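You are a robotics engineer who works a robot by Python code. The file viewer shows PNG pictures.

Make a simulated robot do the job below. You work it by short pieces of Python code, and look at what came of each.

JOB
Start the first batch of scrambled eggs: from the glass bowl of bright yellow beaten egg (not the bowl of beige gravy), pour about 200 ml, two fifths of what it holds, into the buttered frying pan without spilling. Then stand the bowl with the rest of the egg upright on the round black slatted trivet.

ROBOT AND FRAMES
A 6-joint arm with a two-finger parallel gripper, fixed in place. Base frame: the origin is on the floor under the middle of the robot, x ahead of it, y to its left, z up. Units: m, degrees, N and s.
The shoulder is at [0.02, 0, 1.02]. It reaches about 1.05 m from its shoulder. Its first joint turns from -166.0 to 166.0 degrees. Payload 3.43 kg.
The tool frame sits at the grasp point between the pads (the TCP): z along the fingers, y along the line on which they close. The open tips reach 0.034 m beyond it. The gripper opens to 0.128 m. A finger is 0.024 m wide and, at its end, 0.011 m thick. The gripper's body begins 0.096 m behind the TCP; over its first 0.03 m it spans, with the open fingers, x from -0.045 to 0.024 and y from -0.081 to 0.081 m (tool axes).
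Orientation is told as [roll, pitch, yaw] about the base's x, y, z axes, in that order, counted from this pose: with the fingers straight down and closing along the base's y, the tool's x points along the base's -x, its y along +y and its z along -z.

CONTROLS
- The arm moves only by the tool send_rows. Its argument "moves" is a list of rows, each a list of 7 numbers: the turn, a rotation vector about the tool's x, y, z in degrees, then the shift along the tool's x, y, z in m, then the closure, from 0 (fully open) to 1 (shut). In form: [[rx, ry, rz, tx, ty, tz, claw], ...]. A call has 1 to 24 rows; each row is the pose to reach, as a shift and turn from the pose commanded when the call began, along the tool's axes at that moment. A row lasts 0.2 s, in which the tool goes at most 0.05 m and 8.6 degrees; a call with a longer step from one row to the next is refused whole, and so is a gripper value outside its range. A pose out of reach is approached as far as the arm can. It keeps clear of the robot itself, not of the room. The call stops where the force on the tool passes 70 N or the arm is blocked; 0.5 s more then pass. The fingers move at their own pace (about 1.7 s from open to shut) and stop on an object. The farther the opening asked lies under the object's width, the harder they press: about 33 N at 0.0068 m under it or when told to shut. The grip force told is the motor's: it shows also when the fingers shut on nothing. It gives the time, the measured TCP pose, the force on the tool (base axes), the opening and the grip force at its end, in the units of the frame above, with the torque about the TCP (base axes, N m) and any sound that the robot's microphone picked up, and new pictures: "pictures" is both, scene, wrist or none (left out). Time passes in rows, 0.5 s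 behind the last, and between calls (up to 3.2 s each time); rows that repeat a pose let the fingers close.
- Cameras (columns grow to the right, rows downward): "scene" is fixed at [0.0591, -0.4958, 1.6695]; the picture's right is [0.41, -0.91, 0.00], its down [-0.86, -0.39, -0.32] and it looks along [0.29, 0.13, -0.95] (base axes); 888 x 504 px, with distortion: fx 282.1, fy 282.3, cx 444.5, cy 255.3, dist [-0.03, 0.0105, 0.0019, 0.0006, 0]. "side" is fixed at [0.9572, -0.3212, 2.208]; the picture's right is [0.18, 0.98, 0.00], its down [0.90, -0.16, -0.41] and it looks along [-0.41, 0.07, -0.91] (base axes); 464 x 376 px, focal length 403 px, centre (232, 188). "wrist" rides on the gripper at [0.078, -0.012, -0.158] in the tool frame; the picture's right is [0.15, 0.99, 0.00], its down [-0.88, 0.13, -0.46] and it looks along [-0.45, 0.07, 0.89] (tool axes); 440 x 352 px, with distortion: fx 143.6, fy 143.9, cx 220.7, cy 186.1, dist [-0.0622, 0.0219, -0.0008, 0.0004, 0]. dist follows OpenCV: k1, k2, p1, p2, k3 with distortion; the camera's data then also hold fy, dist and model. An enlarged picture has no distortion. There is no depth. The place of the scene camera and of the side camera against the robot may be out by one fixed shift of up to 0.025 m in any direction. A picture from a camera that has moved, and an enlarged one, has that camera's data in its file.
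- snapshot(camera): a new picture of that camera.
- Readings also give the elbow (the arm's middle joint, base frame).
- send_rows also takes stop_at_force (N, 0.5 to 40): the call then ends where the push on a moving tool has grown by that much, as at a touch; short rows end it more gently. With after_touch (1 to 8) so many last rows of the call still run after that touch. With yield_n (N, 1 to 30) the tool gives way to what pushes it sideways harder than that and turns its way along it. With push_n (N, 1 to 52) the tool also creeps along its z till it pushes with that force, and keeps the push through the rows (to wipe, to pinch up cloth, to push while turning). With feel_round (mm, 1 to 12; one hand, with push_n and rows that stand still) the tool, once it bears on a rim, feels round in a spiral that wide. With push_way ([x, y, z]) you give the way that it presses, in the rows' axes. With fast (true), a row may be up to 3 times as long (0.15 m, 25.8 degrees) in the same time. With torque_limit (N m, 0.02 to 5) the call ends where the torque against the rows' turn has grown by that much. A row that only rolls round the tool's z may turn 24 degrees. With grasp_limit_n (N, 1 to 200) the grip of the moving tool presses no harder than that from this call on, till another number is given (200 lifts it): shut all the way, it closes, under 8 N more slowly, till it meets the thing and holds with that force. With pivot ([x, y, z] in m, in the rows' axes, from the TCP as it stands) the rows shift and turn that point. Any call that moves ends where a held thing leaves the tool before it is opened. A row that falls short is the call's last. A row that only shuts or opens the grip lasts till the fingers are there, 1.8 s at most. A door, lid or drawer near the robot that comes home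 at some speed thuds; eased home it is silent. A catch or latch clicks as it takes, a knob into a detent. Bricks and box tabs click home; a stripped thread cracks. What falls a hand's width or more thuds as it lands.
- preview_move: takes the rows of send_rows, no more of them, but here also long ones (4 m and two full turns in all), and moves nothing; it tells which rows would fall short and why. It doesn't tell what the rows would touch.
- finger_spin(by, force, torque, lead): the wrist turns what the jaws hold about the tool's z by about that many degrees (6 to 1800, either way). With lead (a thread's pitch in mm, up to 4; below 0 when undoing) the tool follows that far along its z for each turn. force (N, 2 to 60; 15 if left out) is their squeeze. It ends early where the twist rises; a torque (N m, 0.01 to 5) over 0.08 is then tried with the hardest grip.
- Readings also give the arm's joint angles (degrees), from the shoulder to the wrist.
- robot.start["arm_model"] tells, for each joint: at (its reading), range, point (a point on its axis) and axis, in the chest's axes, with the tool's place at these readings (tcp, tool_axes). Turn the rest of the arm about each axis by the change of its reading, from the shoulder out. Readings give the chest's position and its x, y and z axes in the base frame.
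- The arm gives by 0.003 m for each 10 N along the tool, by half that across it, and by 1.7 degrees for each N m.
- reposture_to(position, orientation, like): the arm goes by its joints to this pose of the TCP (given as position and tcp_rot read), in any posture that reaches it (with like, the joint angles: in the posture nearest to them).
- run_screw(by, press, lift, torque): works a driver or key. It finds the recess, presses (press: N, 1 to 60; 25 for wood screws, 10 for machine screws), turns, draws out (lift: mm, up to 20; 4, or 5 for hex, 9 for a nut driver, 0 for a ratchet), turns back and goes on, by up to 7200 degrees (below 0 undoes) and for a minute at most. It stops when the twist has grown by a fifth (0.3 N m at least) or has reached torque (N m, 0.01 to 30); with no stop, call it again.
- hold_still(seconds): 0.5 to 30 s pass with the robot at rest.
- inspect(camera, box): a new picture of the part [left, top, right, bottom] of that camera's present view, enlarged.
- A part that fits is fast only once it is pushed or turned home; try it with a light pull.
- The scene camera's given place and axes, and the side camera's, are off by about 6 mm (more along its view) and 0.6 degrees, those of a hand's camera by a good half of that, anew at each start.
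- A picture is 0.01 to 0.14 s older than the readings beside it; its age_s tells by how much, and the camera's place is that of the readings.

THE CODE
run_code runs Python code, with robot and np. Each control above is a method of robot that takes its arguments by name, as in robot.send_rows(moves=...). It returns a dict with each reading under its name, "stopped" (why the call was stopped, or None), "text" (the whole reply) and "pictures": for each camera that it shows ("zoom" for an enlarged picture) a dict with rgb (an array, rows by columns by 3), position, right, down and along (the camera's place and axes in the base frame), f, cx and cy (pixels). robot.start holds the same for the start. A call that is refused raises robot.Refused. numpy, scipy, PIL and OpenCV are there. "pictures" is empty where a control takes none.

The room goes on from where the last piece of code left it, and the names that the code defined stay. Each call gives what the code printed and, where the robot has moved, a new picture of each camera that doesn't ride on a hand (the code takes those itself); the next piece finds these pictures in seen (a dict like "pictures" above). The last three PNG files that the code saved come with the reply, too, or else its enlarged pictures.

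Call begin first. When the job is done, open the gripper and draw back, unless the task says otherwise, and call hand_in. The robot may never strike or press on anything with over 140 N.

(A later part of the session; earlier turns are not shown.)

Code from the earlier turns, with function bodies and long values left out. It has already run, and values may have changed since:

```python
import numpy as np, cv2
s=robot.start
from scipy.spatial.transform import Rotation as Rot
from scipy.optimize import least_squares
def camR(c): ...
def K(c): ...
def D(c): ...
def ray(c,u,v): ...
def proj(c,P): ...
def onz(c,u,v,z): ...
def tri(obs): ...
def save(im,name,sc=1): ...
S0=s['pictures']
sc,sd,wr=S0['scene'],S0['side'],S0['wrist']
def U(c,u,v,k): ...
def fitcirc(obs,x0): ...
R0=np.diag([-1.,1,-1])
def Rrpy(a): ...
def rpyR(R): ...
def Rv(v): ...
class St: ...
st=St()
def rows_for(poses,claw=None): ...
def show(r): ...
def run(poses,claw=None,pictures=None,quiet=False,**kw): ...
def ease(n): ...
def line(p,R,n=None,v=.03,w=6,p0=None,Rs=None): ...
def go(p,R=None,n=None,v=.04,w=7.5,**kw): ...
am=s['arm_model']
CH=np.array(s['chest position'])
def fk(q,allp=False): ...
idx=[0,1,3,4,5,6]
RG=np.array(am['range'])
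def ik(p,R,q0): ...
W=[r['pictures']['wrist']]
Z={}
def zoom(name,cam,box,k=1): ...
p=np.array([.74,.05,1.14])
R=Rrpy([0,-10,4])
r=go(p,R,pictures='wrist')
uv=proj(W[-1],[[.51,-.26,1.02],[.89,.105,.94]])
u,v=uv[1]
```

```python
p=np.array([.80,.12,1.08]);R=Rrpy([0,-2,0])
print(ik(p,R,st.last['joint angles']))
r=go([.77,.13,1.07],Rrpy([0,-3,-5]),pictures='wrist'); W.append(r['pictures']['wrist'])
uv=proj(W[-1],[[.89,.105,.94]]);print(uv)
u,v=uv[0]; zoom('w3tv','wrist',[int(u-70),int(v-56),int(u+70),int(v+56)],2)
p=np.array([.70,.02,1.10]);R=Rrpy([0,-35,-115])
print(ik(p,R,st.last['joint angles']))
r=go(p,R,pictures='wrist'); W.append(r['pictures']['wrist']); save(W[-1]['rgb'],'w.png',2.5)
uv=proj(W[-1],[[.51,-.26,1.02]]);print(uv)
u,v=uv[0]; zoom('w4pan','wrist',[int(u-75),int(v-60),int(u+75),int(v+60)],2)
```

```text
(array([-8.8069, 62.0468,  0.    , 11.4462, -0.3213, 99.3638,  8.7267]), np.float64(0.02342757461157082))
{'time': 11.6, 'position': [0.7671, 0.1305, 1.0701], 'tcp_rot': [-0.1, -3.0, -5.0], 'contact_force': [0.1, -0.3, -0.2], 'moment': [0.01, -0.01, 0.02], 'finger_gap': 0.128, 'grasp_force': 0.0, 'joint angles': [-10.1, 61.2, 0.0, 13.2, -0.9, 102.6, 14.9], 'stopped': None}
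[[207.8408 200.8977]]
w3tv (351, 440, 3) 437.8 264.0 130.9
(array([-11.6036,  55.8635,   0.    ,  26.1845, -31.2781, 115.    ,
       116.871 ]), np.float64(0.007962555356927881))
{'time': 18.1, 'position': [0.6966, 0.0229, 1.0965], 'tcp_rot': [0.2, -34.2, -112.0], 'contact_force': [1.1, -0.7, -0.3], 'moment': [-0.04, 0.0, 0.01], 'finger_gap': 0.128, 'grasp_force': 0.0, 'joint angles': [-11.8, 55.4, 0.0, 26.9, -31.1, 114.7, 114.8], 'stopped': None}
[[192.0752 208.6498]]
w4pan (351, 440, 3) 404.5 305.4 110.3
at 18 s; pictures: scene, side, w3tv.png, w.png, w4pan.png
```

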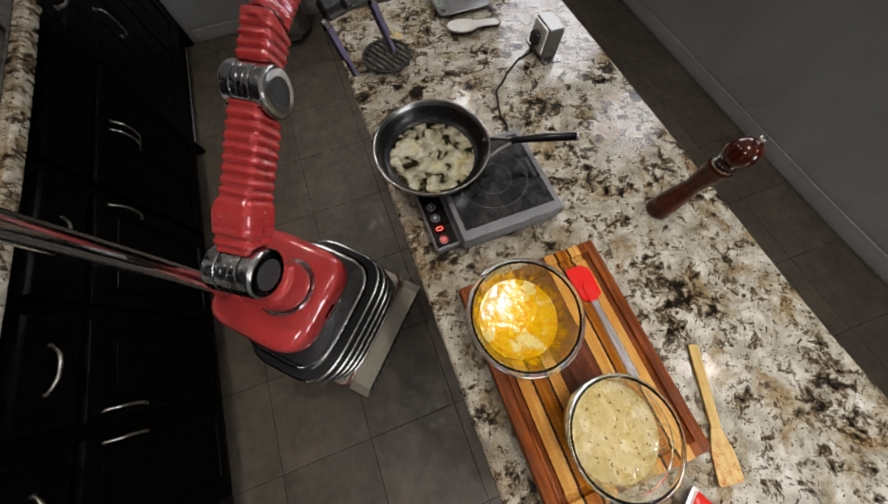

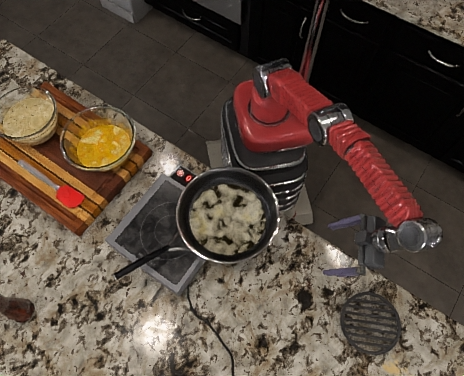

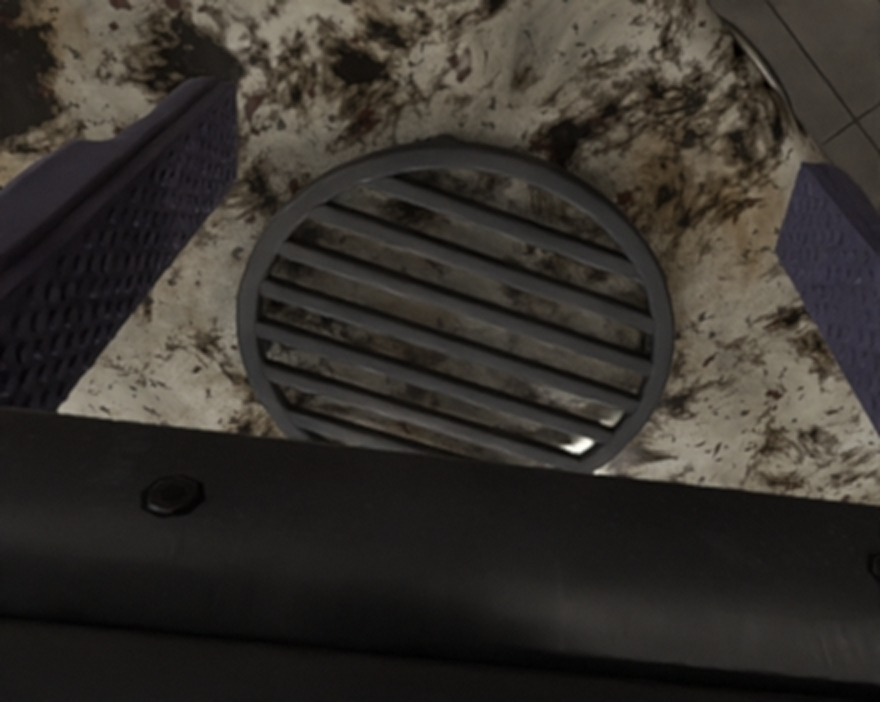

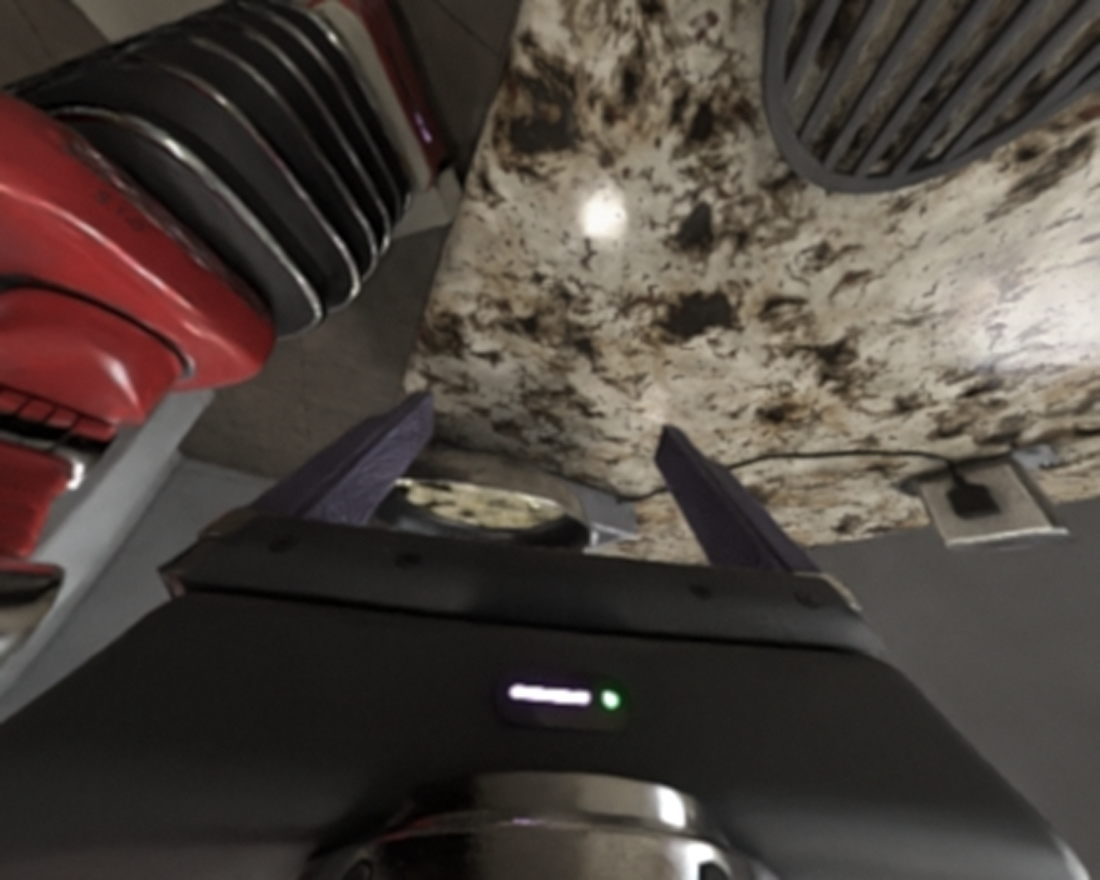

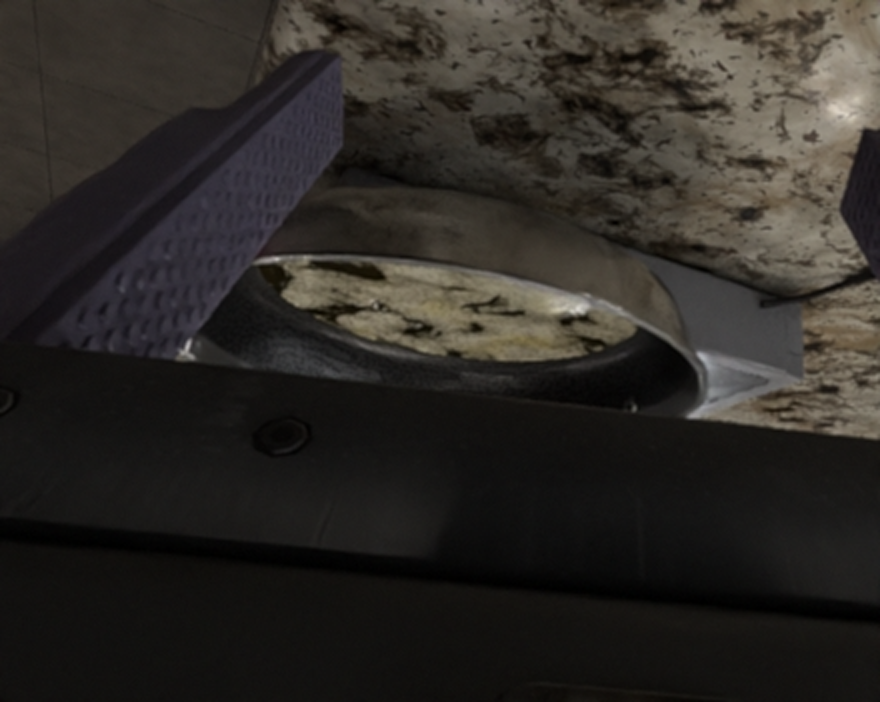

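```python
def sync():
    r=st.last; st.p=np.array(r['position']); st.R=Rrpy(r['tcp_rot'])
a=S0['scene']['rgb'][85:265,355:595]; b=seen['scene']['rgb'][85:265,355:595]
a2=S0['side']['rgb'][150:300,95:295]; b2=seen['side']['rgb'][150:300,95:295]
d=np.clip(np.abs(a.astype(int)-b)*4,0,255).astype(np.uint8); d2=np.clip(np.abs(a2.astype(int)-b2)*4,0,255).astype(np.uint8)
top=np.hstack([a,b,d]); bot=cv2.resize(np.hstack([a2,b2,d2]),(720,180))
save(np.vstack([top,bot]),'diff.png',2)
w1,sp=Z['w1pan'],Z['sdpan']
for k,(a,b) in {'power':((223,142),(399,123)),'zero':((273,162),(435,147)),'rivet':((352,483),(410,379)),'hobFL':((143,187),(327,123)),'hobBR':((404,646),(397,668)),'patch':((548,250),(657,247)),'patch2':((438,372),(531,320)),'dark':((790,530),(915,668))}.items():
    print(k,*tri([U(w1,*a,2),U(sp,*b,2)]))
print('darkspot',*tri([U(w1,790,530,2),U(Z['w2pan'],702,518,2),U(W[3],700,313,2.5)]))
print('spot2',*tri([U(Z['w2tv'],415,62,2),U(Z['w3tv'],357,68,2)]))
tv=[U(Z['w2tv'],*p,2) for p in [(236,325),(657,305),(440,488),(300,440),(600,430),(262,245),(630,232)]]+[U(Z['w3tv'],*p,2) for p in [(237,310),(675,340),(270,420),(645,430),(268,225),(640,240)]]+[U(W[3],*p,2.5) for p in [(850,192),(765,90),(790,162),(950,172),(1050,120)]]
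print('trivet',fitcirc(tv,[.89,.1,.94,.09]))
pan=[U(w1,*p,2) for p in [(283,330),(540,60),(779,300),(520,577),(380,118),(710,130),(735,455),(345,505)]]+[U(Z['w2pan'],*p,2) for p in [(150,204),(20,188),(270,172),(345,92),(380,10)]]
print('pan',fitcirc(pan,[.5,-.25,1.05,.15]))
```

```text
power [ 0.3024 -0.3879  0.9509] [np.float64(0.0027172232482479404), np.float64(0.0027172232482479924)]
zero [ 0.3247 -0.3633  0.9428] [np.float64(0.0028692166973670863), np.float64(0.002869216697367199)]
rivet [ 0.5385 -0.4028  1.0187] [np.float64(0.0029392926152544806), np.float64(0.002939292615254482)]
hobFL [ 0.3124 -0.4403  0.9917] [np.float64(0.00371359255926003), np.float64(0.003713592559260046)]
hobBR [ 0.7222 -0.4451  0.9613] [np.float64(0.005752234372628648), np.float64(0.005752234372628948)]
patch [ 0.4543 -0.2097  0.973 ] [np.float64(0.00262266588060734), np.float64(0.0026226658806072934)]
patch2 [ 0.497  -0.3126  0.9812] [np.float64(0.0031527150815333677), np.float64(0.0031527150815332918)]
dark [ 0.78   -0.0762  0.9186] [np.float64(0.006459801802635828), np.float64(0.006459801802635674)]
darkspot [ 0.7918 -0.0656  0.9013] [np.float64(0.003578264401291758), np.float64(0.005509434479636886), np.float64(0.003816528260459353)]
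spot2 [0.7842 0.0666 0.9081] [np.float64(0.0013111245726246089), np.float64(0.0013111245726246158)]
trivet (array([0.9051, 0.1081, 0.9127, 0.0933]), np.float64(0.007092458051780479))
pan (array([ 0.5088, -0.2586,  1.0423,  0.1583]), np.float64(0.003258075820023243))
at 18 s; pictures: diff.png
```

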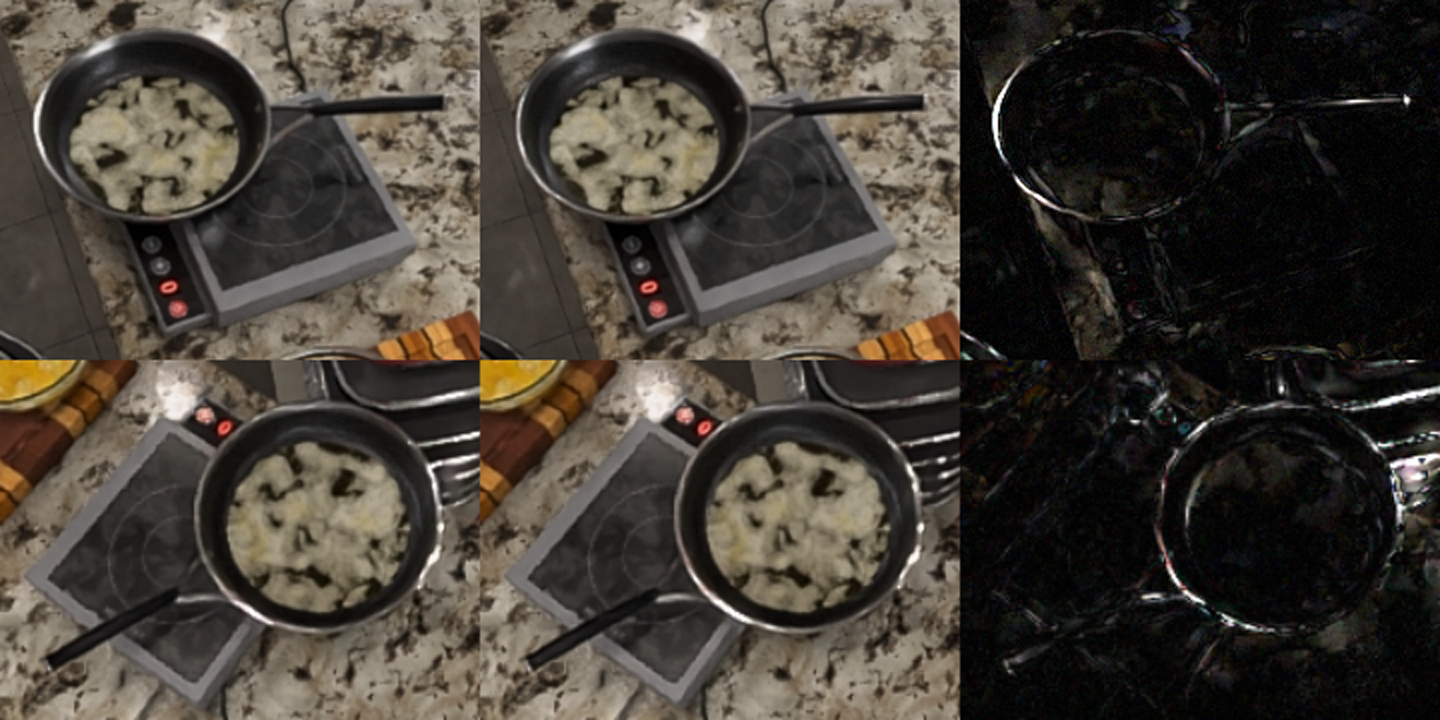

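```python
def check(poses,verbose=True):
    q=st.last['joint angles']; worst=0; qs=[]
    for p,R in poses:
        q,e=ik(p,R,q); worst=max(worst,e); qs.append(q)
    qs=np.array(qs)
    if verbose: print('worst',round(worst,4),'min',qs.min(0).round(0),'max',qs.max(0).round(0),'maxstep',np.abs(np.diff(qs,axis=0)).max().round(1) if len(qs)>1 else 0)
    return worst
def gos(p,R=None,n=None,v=.04,w=7.5,**kw):
    L=line(p,st.R if R is None else R,n,v,w)
    assert check(L,False)<2e-3,'unreachable'
    return run(L,**kw)
sync()
gos([.68,.02,1.14],Rrpy([0,-12,-60]),quiet=True)
gos([.58,-.12,1.25],Rrpy([0,-12,-20]),quiet=True)
r=gos([.36,-.50,1.24],Rrpy([0,-10,-55]),pictures='wrist'); W.append(r['pictures']['wrist'])
save(W[-1]['rgb'],'w.png',2.5)
r=gos([.175,-.61,1.20],Rrpy([0,-5,-75]),pictures='wrist'); W.append(r['pictures']['wrist'])
save(W[-1]['rgb'],'w2.png',2.5)
uv=proj(W[-1],[[.185,-.63,1.05]]);print(uv)
u,v=uv[0]; zoom('w6b','wrist',[int(u-100),int(v-80),int(u+100),int(v+80)],2)
```

```text
{'time': 28.3, 'position': [0.3589, -0.4989, 1.2435], 'tcp_rot': [-0.2, -9.4, -55.3], 'contact_force': [0.0, -0.7, -0.4], 'moment': [0.03, 0.01, 0.01], 'finger_gap': 0.128, 'grasp_force': 0.0, 'joint angles': [55.8, 20.0, 0.0, 59.5, -0.1, 91.0, -0.7], 'stopped': None}
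{'time': 30.8, 'position': [0.1728, -0.6055, 1.2052], 'tcp_rot': [-0.2, -4.8, -75.2], 'contact_force': [0.0, -0.3, 0.5], 'moment': [0.01, 0.0, 0.01], 'finger_gap': 0.128, 'grasp_force': 0.0, 'joint angles': [75.8, 26.4, 0.0, 55.2, -0.2, 93.5, -0.6], 'stopped': None}
[[222.9919 158.5356]]
w6b (351, 440, 3) 302.9 217.3 237.4
at 31 s; pictures: scene, side, w.png, w2.png, w6b.png
```

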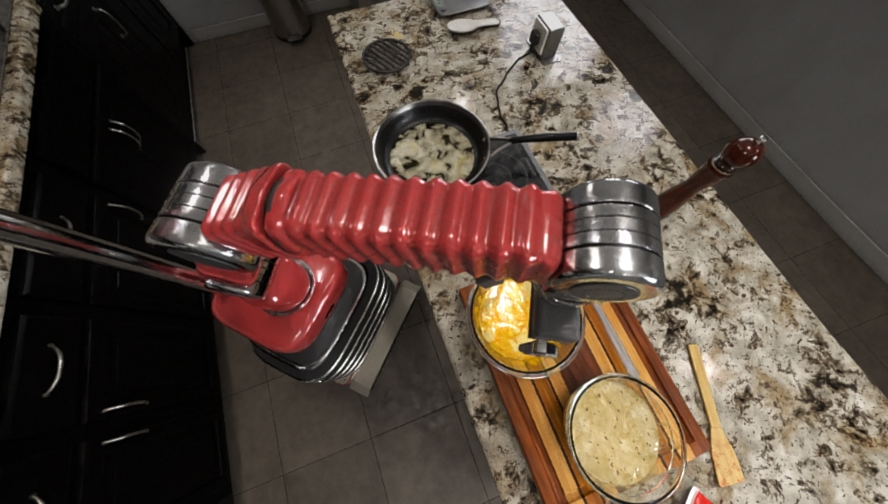

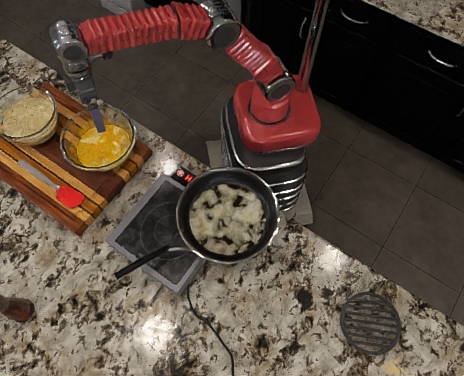

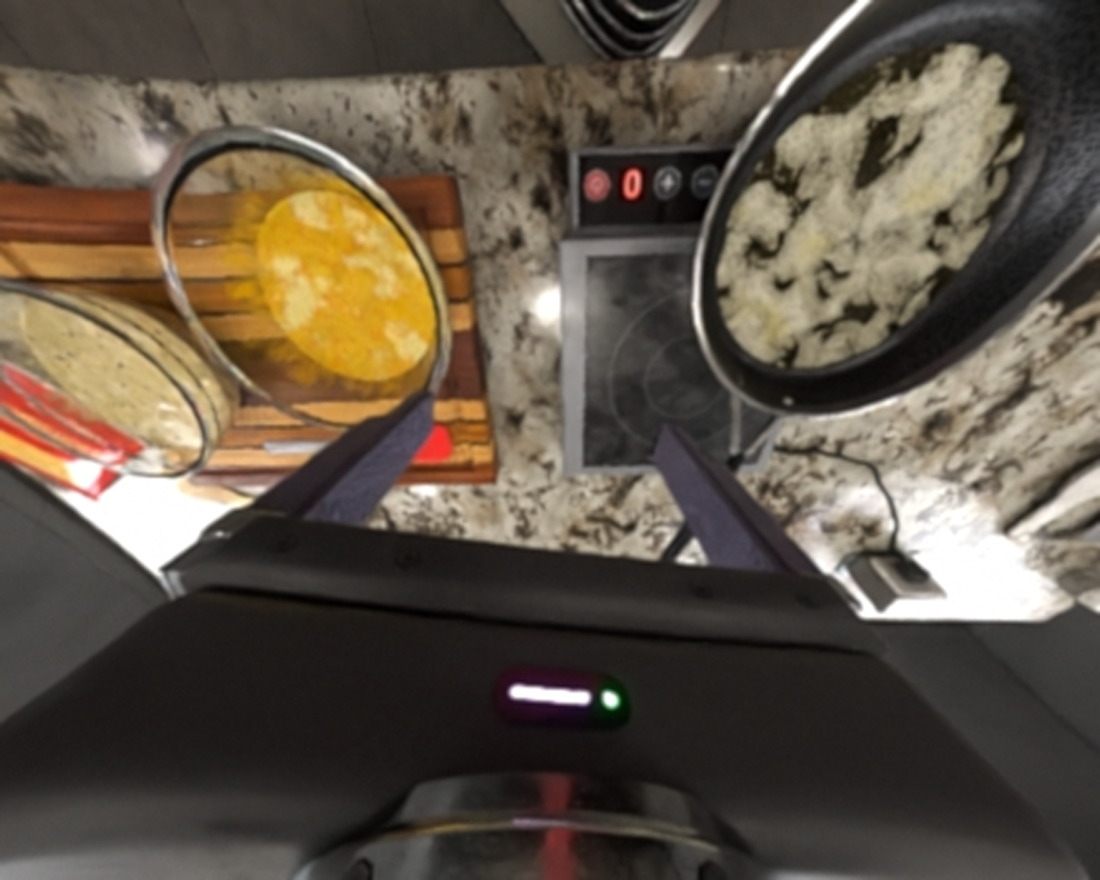

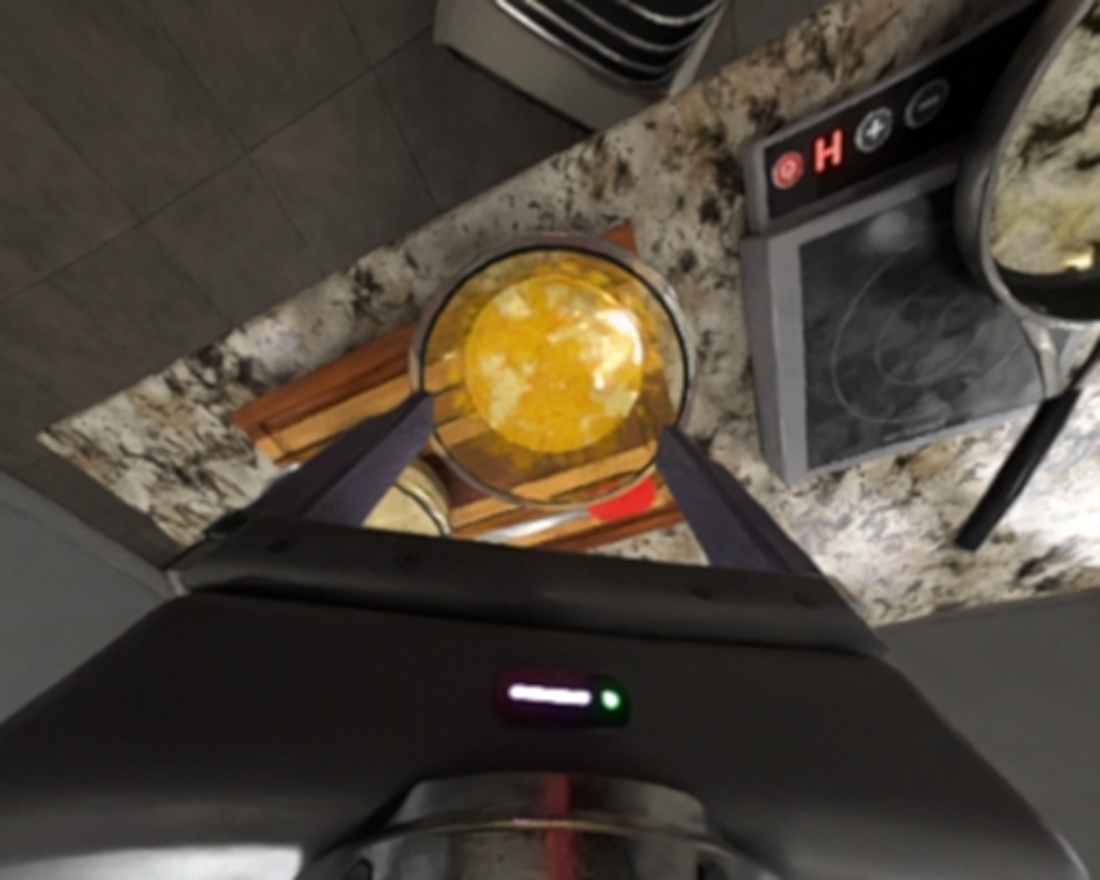

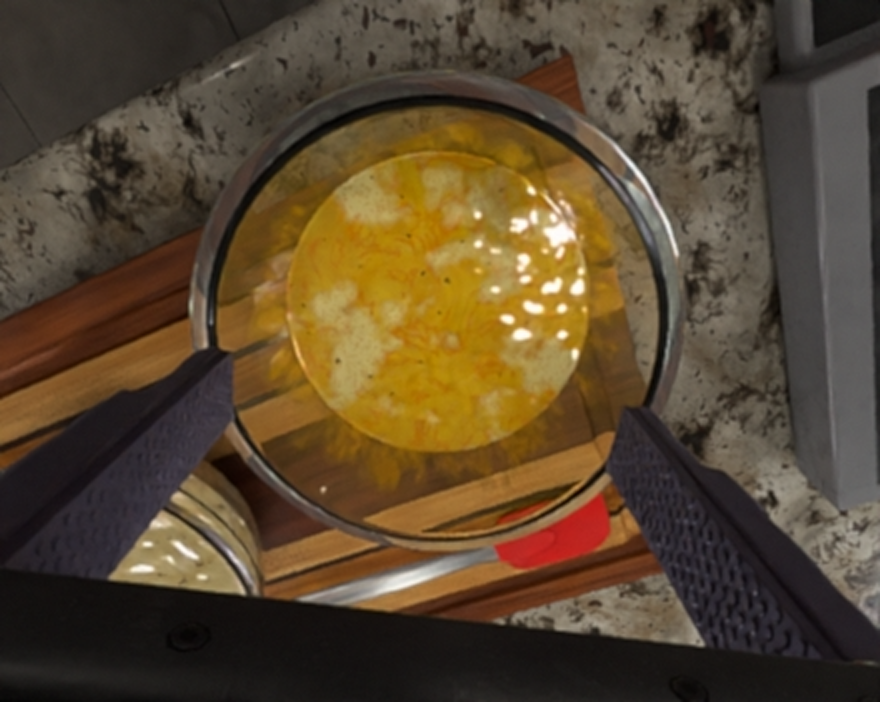

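```python
sync()
az=np.radians(-75.3); e=np.array([np.cos(az),np.sin(az),0]); SH=np.array([.02,0,0])
L1=line(SH+e*.45+[0,0,1.22],Rrpy([0,-35,-75.3])); check(L1)
L2=line(SH+e*.43+[0,0,1.08],Rrpy([0,-62,-75.3]),p0=L1[-1][0],Rs=L1[-1][1]); 
if check(L1+L2)<.002:
    r=run(L1,pictures='wrist'); W.append(r['pictures']['wrist'])
    u,v=proj(W[-1],[[.185,-.63,1.02]])[0]; zoom('w7b','wrist',[int(u-75),int(v-60),int(u+75),int(v+60)],2)
    r=run(L2,pictures='wrist'); W.append(r['pictures']['wrist'])
    u,v=proj(W[-1],[[.185,-.63,1.01]])[0]; zoom('w8b','wrist',[int(u-65),int(v-52),int(u+65),int(v+52)],2.5)
    zoom('w8L','wrist',[int(u-65),int(v-32),int(u+10),int(v+28)],2.5)
```

```text
worst 0.0 min [ 75. -20.   0.  56.  -0.  52.  -1.] max [ 76.  26.   0. 113.   0.  93.   0.] maxstep 8.8
worst 0.0189 min [ 75. -28.   0.  56.  -0.   1. -19.] max [ 76.  26.   0. 147.  18.  93.   0.] maxstep 11.8
at 31 s; pictures: none, as the robot has not moved
```

```python
L2=line(SH+e*.455+[0,0,1.09],Rrpy([0,-55,-75.3]),p0=L1[-1][0],Rs=L1[-1][1]); 
if check(L1+L2)<.002:
    r=run(L1,pictures='wrist'); W.append(r['pictures']['wrist'])
    u,v=proj(W[-1],[[.185,-.63,1.02]])[0]; zoom('w7b','wrist',[int(u-75),int(v-60),int(u+75),int(v+60)],2)
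    r=run(L2,pictures='wrist'); W.append(r['pictures']['wrist'])
    u,v=proj(W[-1],[[.185,-.63,1.01]])[0]; zoom('w8b','wrist',[int(u-65),int(v-52),int(u+65),int(v+52)],2.5)
    zoom('w8L','wrist',[int(u-65),int(v-32),int(u+10),int(v+28)],2.5)
```

```text
worst 0.0 min [ 75. -24.   0.  56.  -0.   5.  -1.] max [ 76.  26.   0. 143.   0.  93.   0.] maxstep 9.6
time: 33.5
position: [0.135, -0.4404, 1.2213]
tcp_rot: [-0.4, -34.4, -75.3]
contact_force: [0.3, 1.0, -0.5]
moment: [-0.01, 0.02, -0.01]
finger_gap: 0.128
grasp_force: 0.0
joint angles: [75.3, -18.6, 0.0, 111.5, -0.4, 52.7, 0.3]
elbow: [-0.0021, 0.0887, 1.4078]
out of reach, approached as far as the arm can: row 11 (row 11: the arm would meet the robot's body; short by 0.004 m and 1.0 degrees)
joints allow a turn about the tool's z of: [170.0, -170.0]
chest position: [-0.0001, 0.0005, 1.018]
chest axes: [[1.0, 0.0, -0.0001], [0.0, 1.0, 0.0], [0.0001, 0.0, 1.0]]
{'time': 33.5, 'position': [0.135, -0.4404, 1.2213], 'tcp_rot': [-0.4, -34.4, -75.3], 'contact_force': [0.3, 1.0, -0.5], 'moment': [-0.01, 0.02, -0.01], 'finger_gap': 0.128, 'grasp_force': 0.0, 'joint angles': [75.3, -18.6, 0.0, 111.5, -0.4, 52.7, 0.3], 'stopped': None}
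w7b (351, 440, 3) 407.8 225.2 257.9
time: 33.9
position: [0.1344, -0.4409, 1.2201]
tcp_rot: [-0.4, -34.4, -75.3]
contact_force: [0.1, -0.6, 0.5]
moment: [-0.01, -0.02, 0.01]
finger_gap: 0.128
grasp_force: 0.0
joint angles: [75.2, -18.5, 0.0, 111.7, -0.4, 52.6, 0.3]
elbow: [-0.0021, 0.0887, 1.4078]
out of reach, approached as far as the arm can: row 2 (row 2: the arm would meet the robot's body; short by 0.009 m and 1.0 degrees)
joints allow a turn about the tool's z of: [170.0, -170.0]
chest position: [-0.0002, 0.0005, 1.018]
chest axes: [[1.0, 0.0, -0.0001], [0.0, 1.0, 0.0], [0.0001, 0.0, 1.0]]
{'time': 33.9, 'position': [0.1344, -0.4409, 1.2201], 'tcp_rot': [-0.4, -34.4, -75.3], 'contact_force': [0.1, -0.6, 0.5], 'moment': [-0.01, -0.02, 0.01], 'finger_gap': 0.128, 'grasp_force': 0.0, 'joint angles': [75.2, -18.5, 0.0, 111.7, -0.4, 52.6, 0.3], 'stopped': None}
w8b (351, 440, 3) 472.7 225.9 277.4
w8L (351, 440, 3) 822.5 391.2 362.7
at 34 s; pictures: scene, side, w7b.png, w8b.png, w8L.png
```

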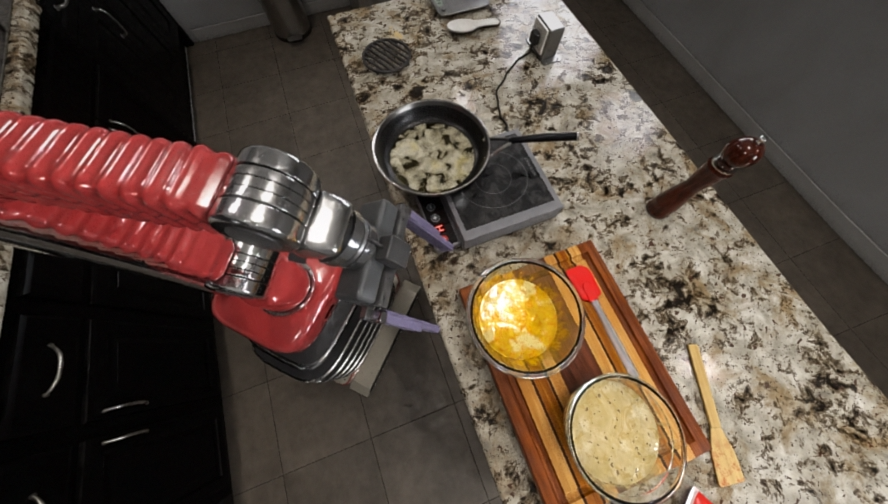

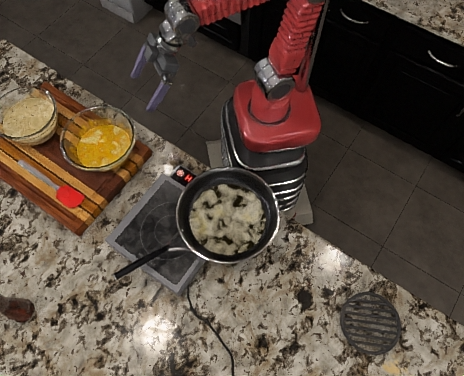

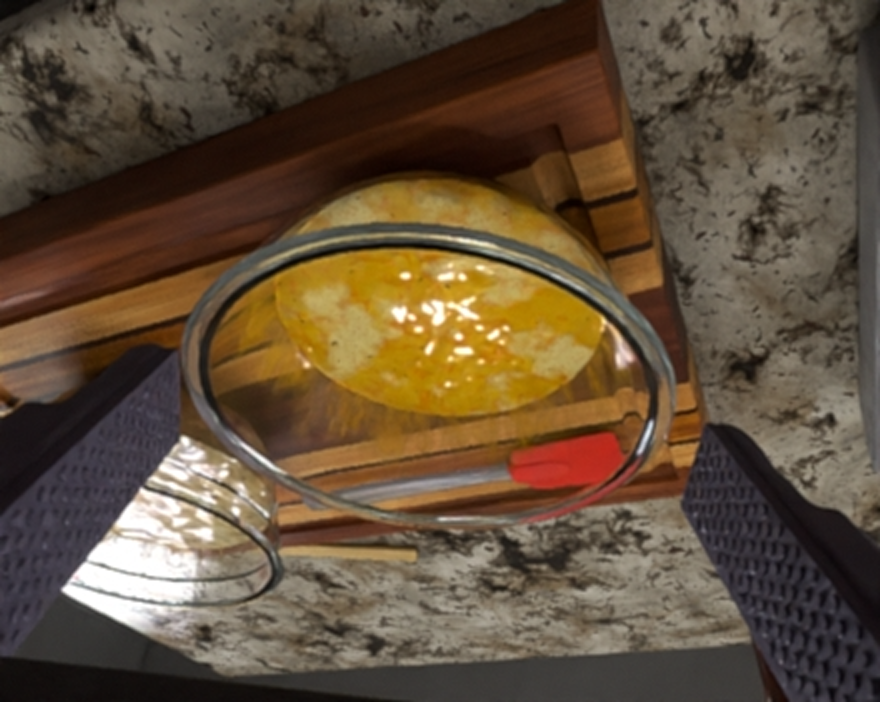

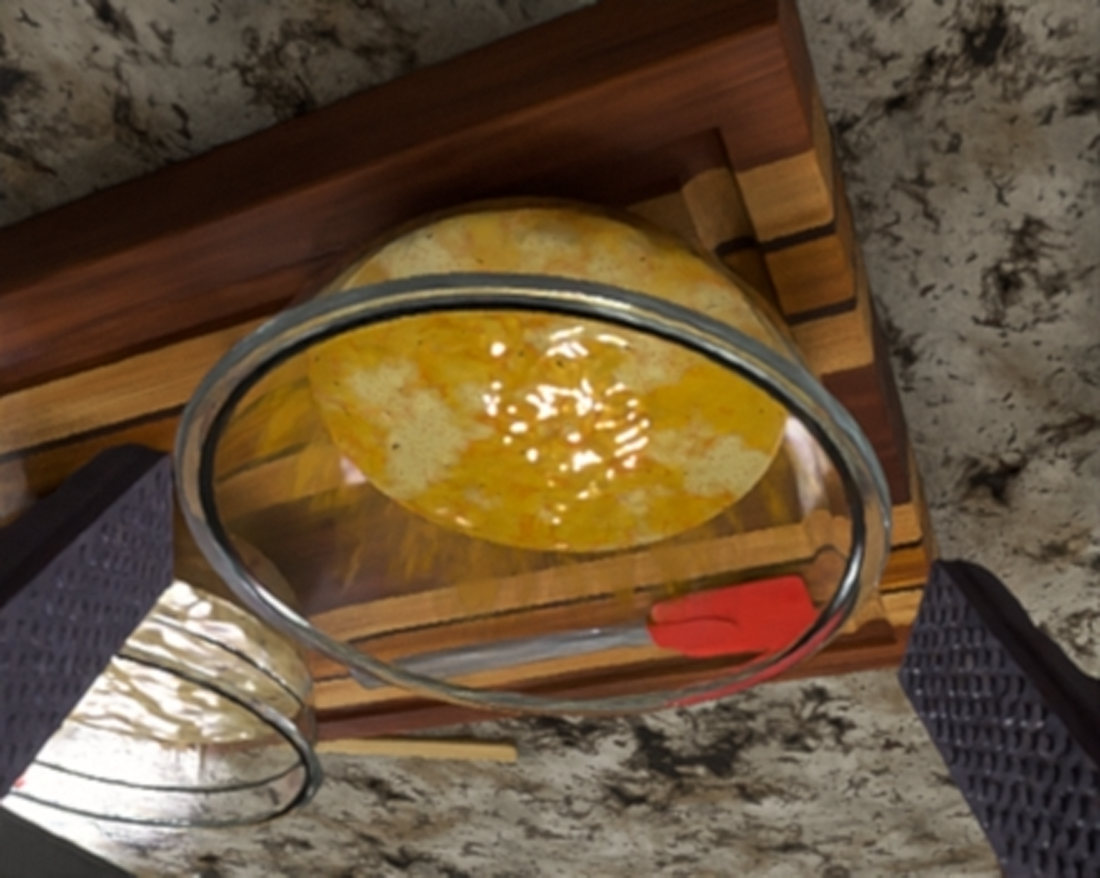

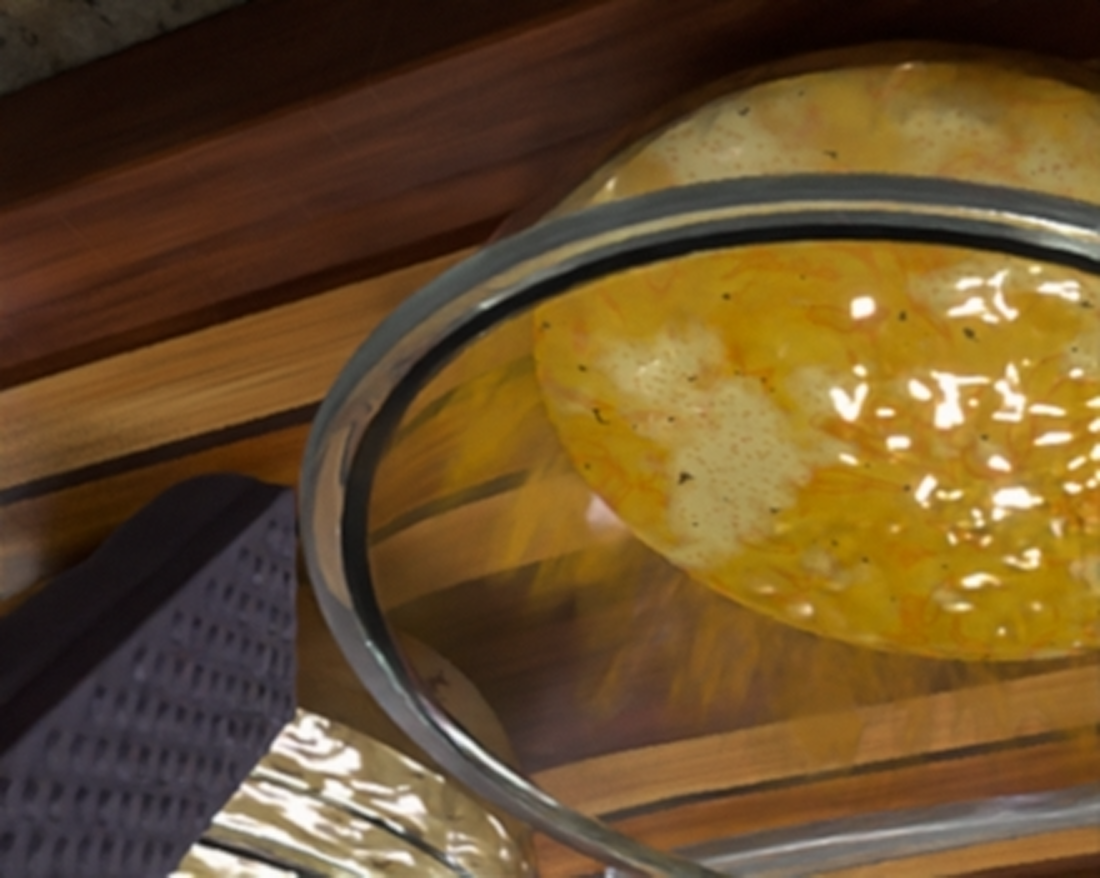

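```python
def run(poses,claw=None,pictures=None,quiet=False,**kw):
    for i in range(0,len(poses),24):
        ch=poses[i:i+24]
        a=dict(kw)
        if pictures and i+24>=len(poses): a['pictures']=pictures
        r=robot.send_rows(moves=rows_for(ch,claw),**a); st.last=r
        if claw is not None: st.claw=claw
        if r['stopped'] or 'out of reach' in r['text']:
            print('STOP',r['text']); sync(); r['bad']=True; return r
        st.p=np.array(ch[-1][0],float); st.R=ch[-1][1]
        if 'sound' in r['text'].lower() or 'heard' in r['text'].lower(): print(r['text'])
    if not quiet: show(r)
    return r
def prev(poses):
    k=max(1,int(np.ceil(len(poses)/23))); P=poses[k-1::k]+[poses[-1]]
    t=robot.preview_move(moves=rows_for(P[:24]))['text']; print(t); return t
sync()
print(onz(sc,230,495,0),onz(sc,205,152,0), onz(sc,500,500,.93),onz(sc,420,280,.93))
L1=line([.02,-.53,1.22],Rrpy([0,-25,-60]))
L2=line([-.05,-.52,1.02],Rrpy([0,-58,-25]),p0=L1[-1][0],Rs=L1[-1][1]); check(L1+L2); prev(L1+L2)
```

```text
[-0.9889  0.1896  0.    ] [0.5855 1.6719 0.    ] [-0.1688 -0.7305  0.93  ] [ 0.1984 -0.3602  0.93  ]
worst 0.0 min [  75.  -18.    0.   92.   -0.   52. -128.] max [121.  20.   0. 112.  61.  74.  -0.] maxstep 11.3
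every row is in reach
at 34 s; pictures: scene, side
```

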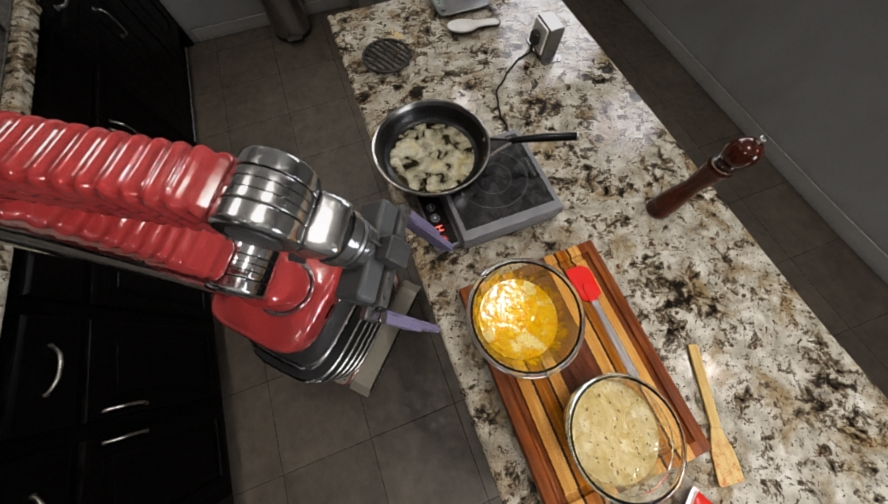

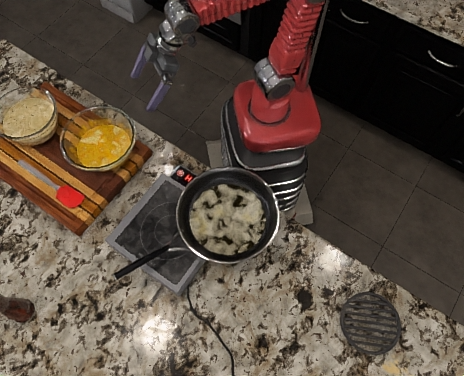

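```python
r=run(L1,pictures='wrist'); W.append(r['pictures']['wrist'])
if not r.get('bad'):
    r=run(L2,pictures='wrist'); W.append(r['pictures']['wrist']); save(W[-1]['rgb'],'w.png',2.5)
    u,v=proj(W[-1],[[.185,-.63,1.01]])[0]; zoom('w9b','wrist',[int(u-55),int(v-44),int(u+55),int(v+44)],2.5)
    zoom('w9R','wrist',[int(u-10),int(v-30),int(u+62),int(v+28)],2.5)
```

```text
{'time': 36.4, 'position': [0.0204, -0.5297, 1.2185], 'tcp_rot': [0.3, -24.9, -60.2], 'contact_force': [-0.1, 0.8, -0.6], 'moment': [-0.03, 0.02, 0.02], 'finger_gap': 0.128, 'grasp_force': 0.0, 'joint angles': [97.0, 0.0, 0.0, 91.5, 16.0, 69.1, -40.1], 'stopped': None}
{'time': 39.8, 'position': [-0.0493, -0.5203, 1.019], 'tcp_rot': [0.1, -57.9, -25.3], 'contact_force': [0.7, -0.1, 0.1], 'moment': [-0.01, -0.01, 0.0], 'finger_gap': 0.128, 'grasp_force': 0.0, 'joint angles': [121.3, 19.5, 0.0, 110.8, 61.1, 74.1, -127.9], 'stopped': None}
w9b (351, 440, 3) 563.6 247.1 163.3
w9R (351, 440, 3) 859.7 102.6 163.6
at 40 s; pictures: scene, side, w.png, w9b.png, w9R.png
```

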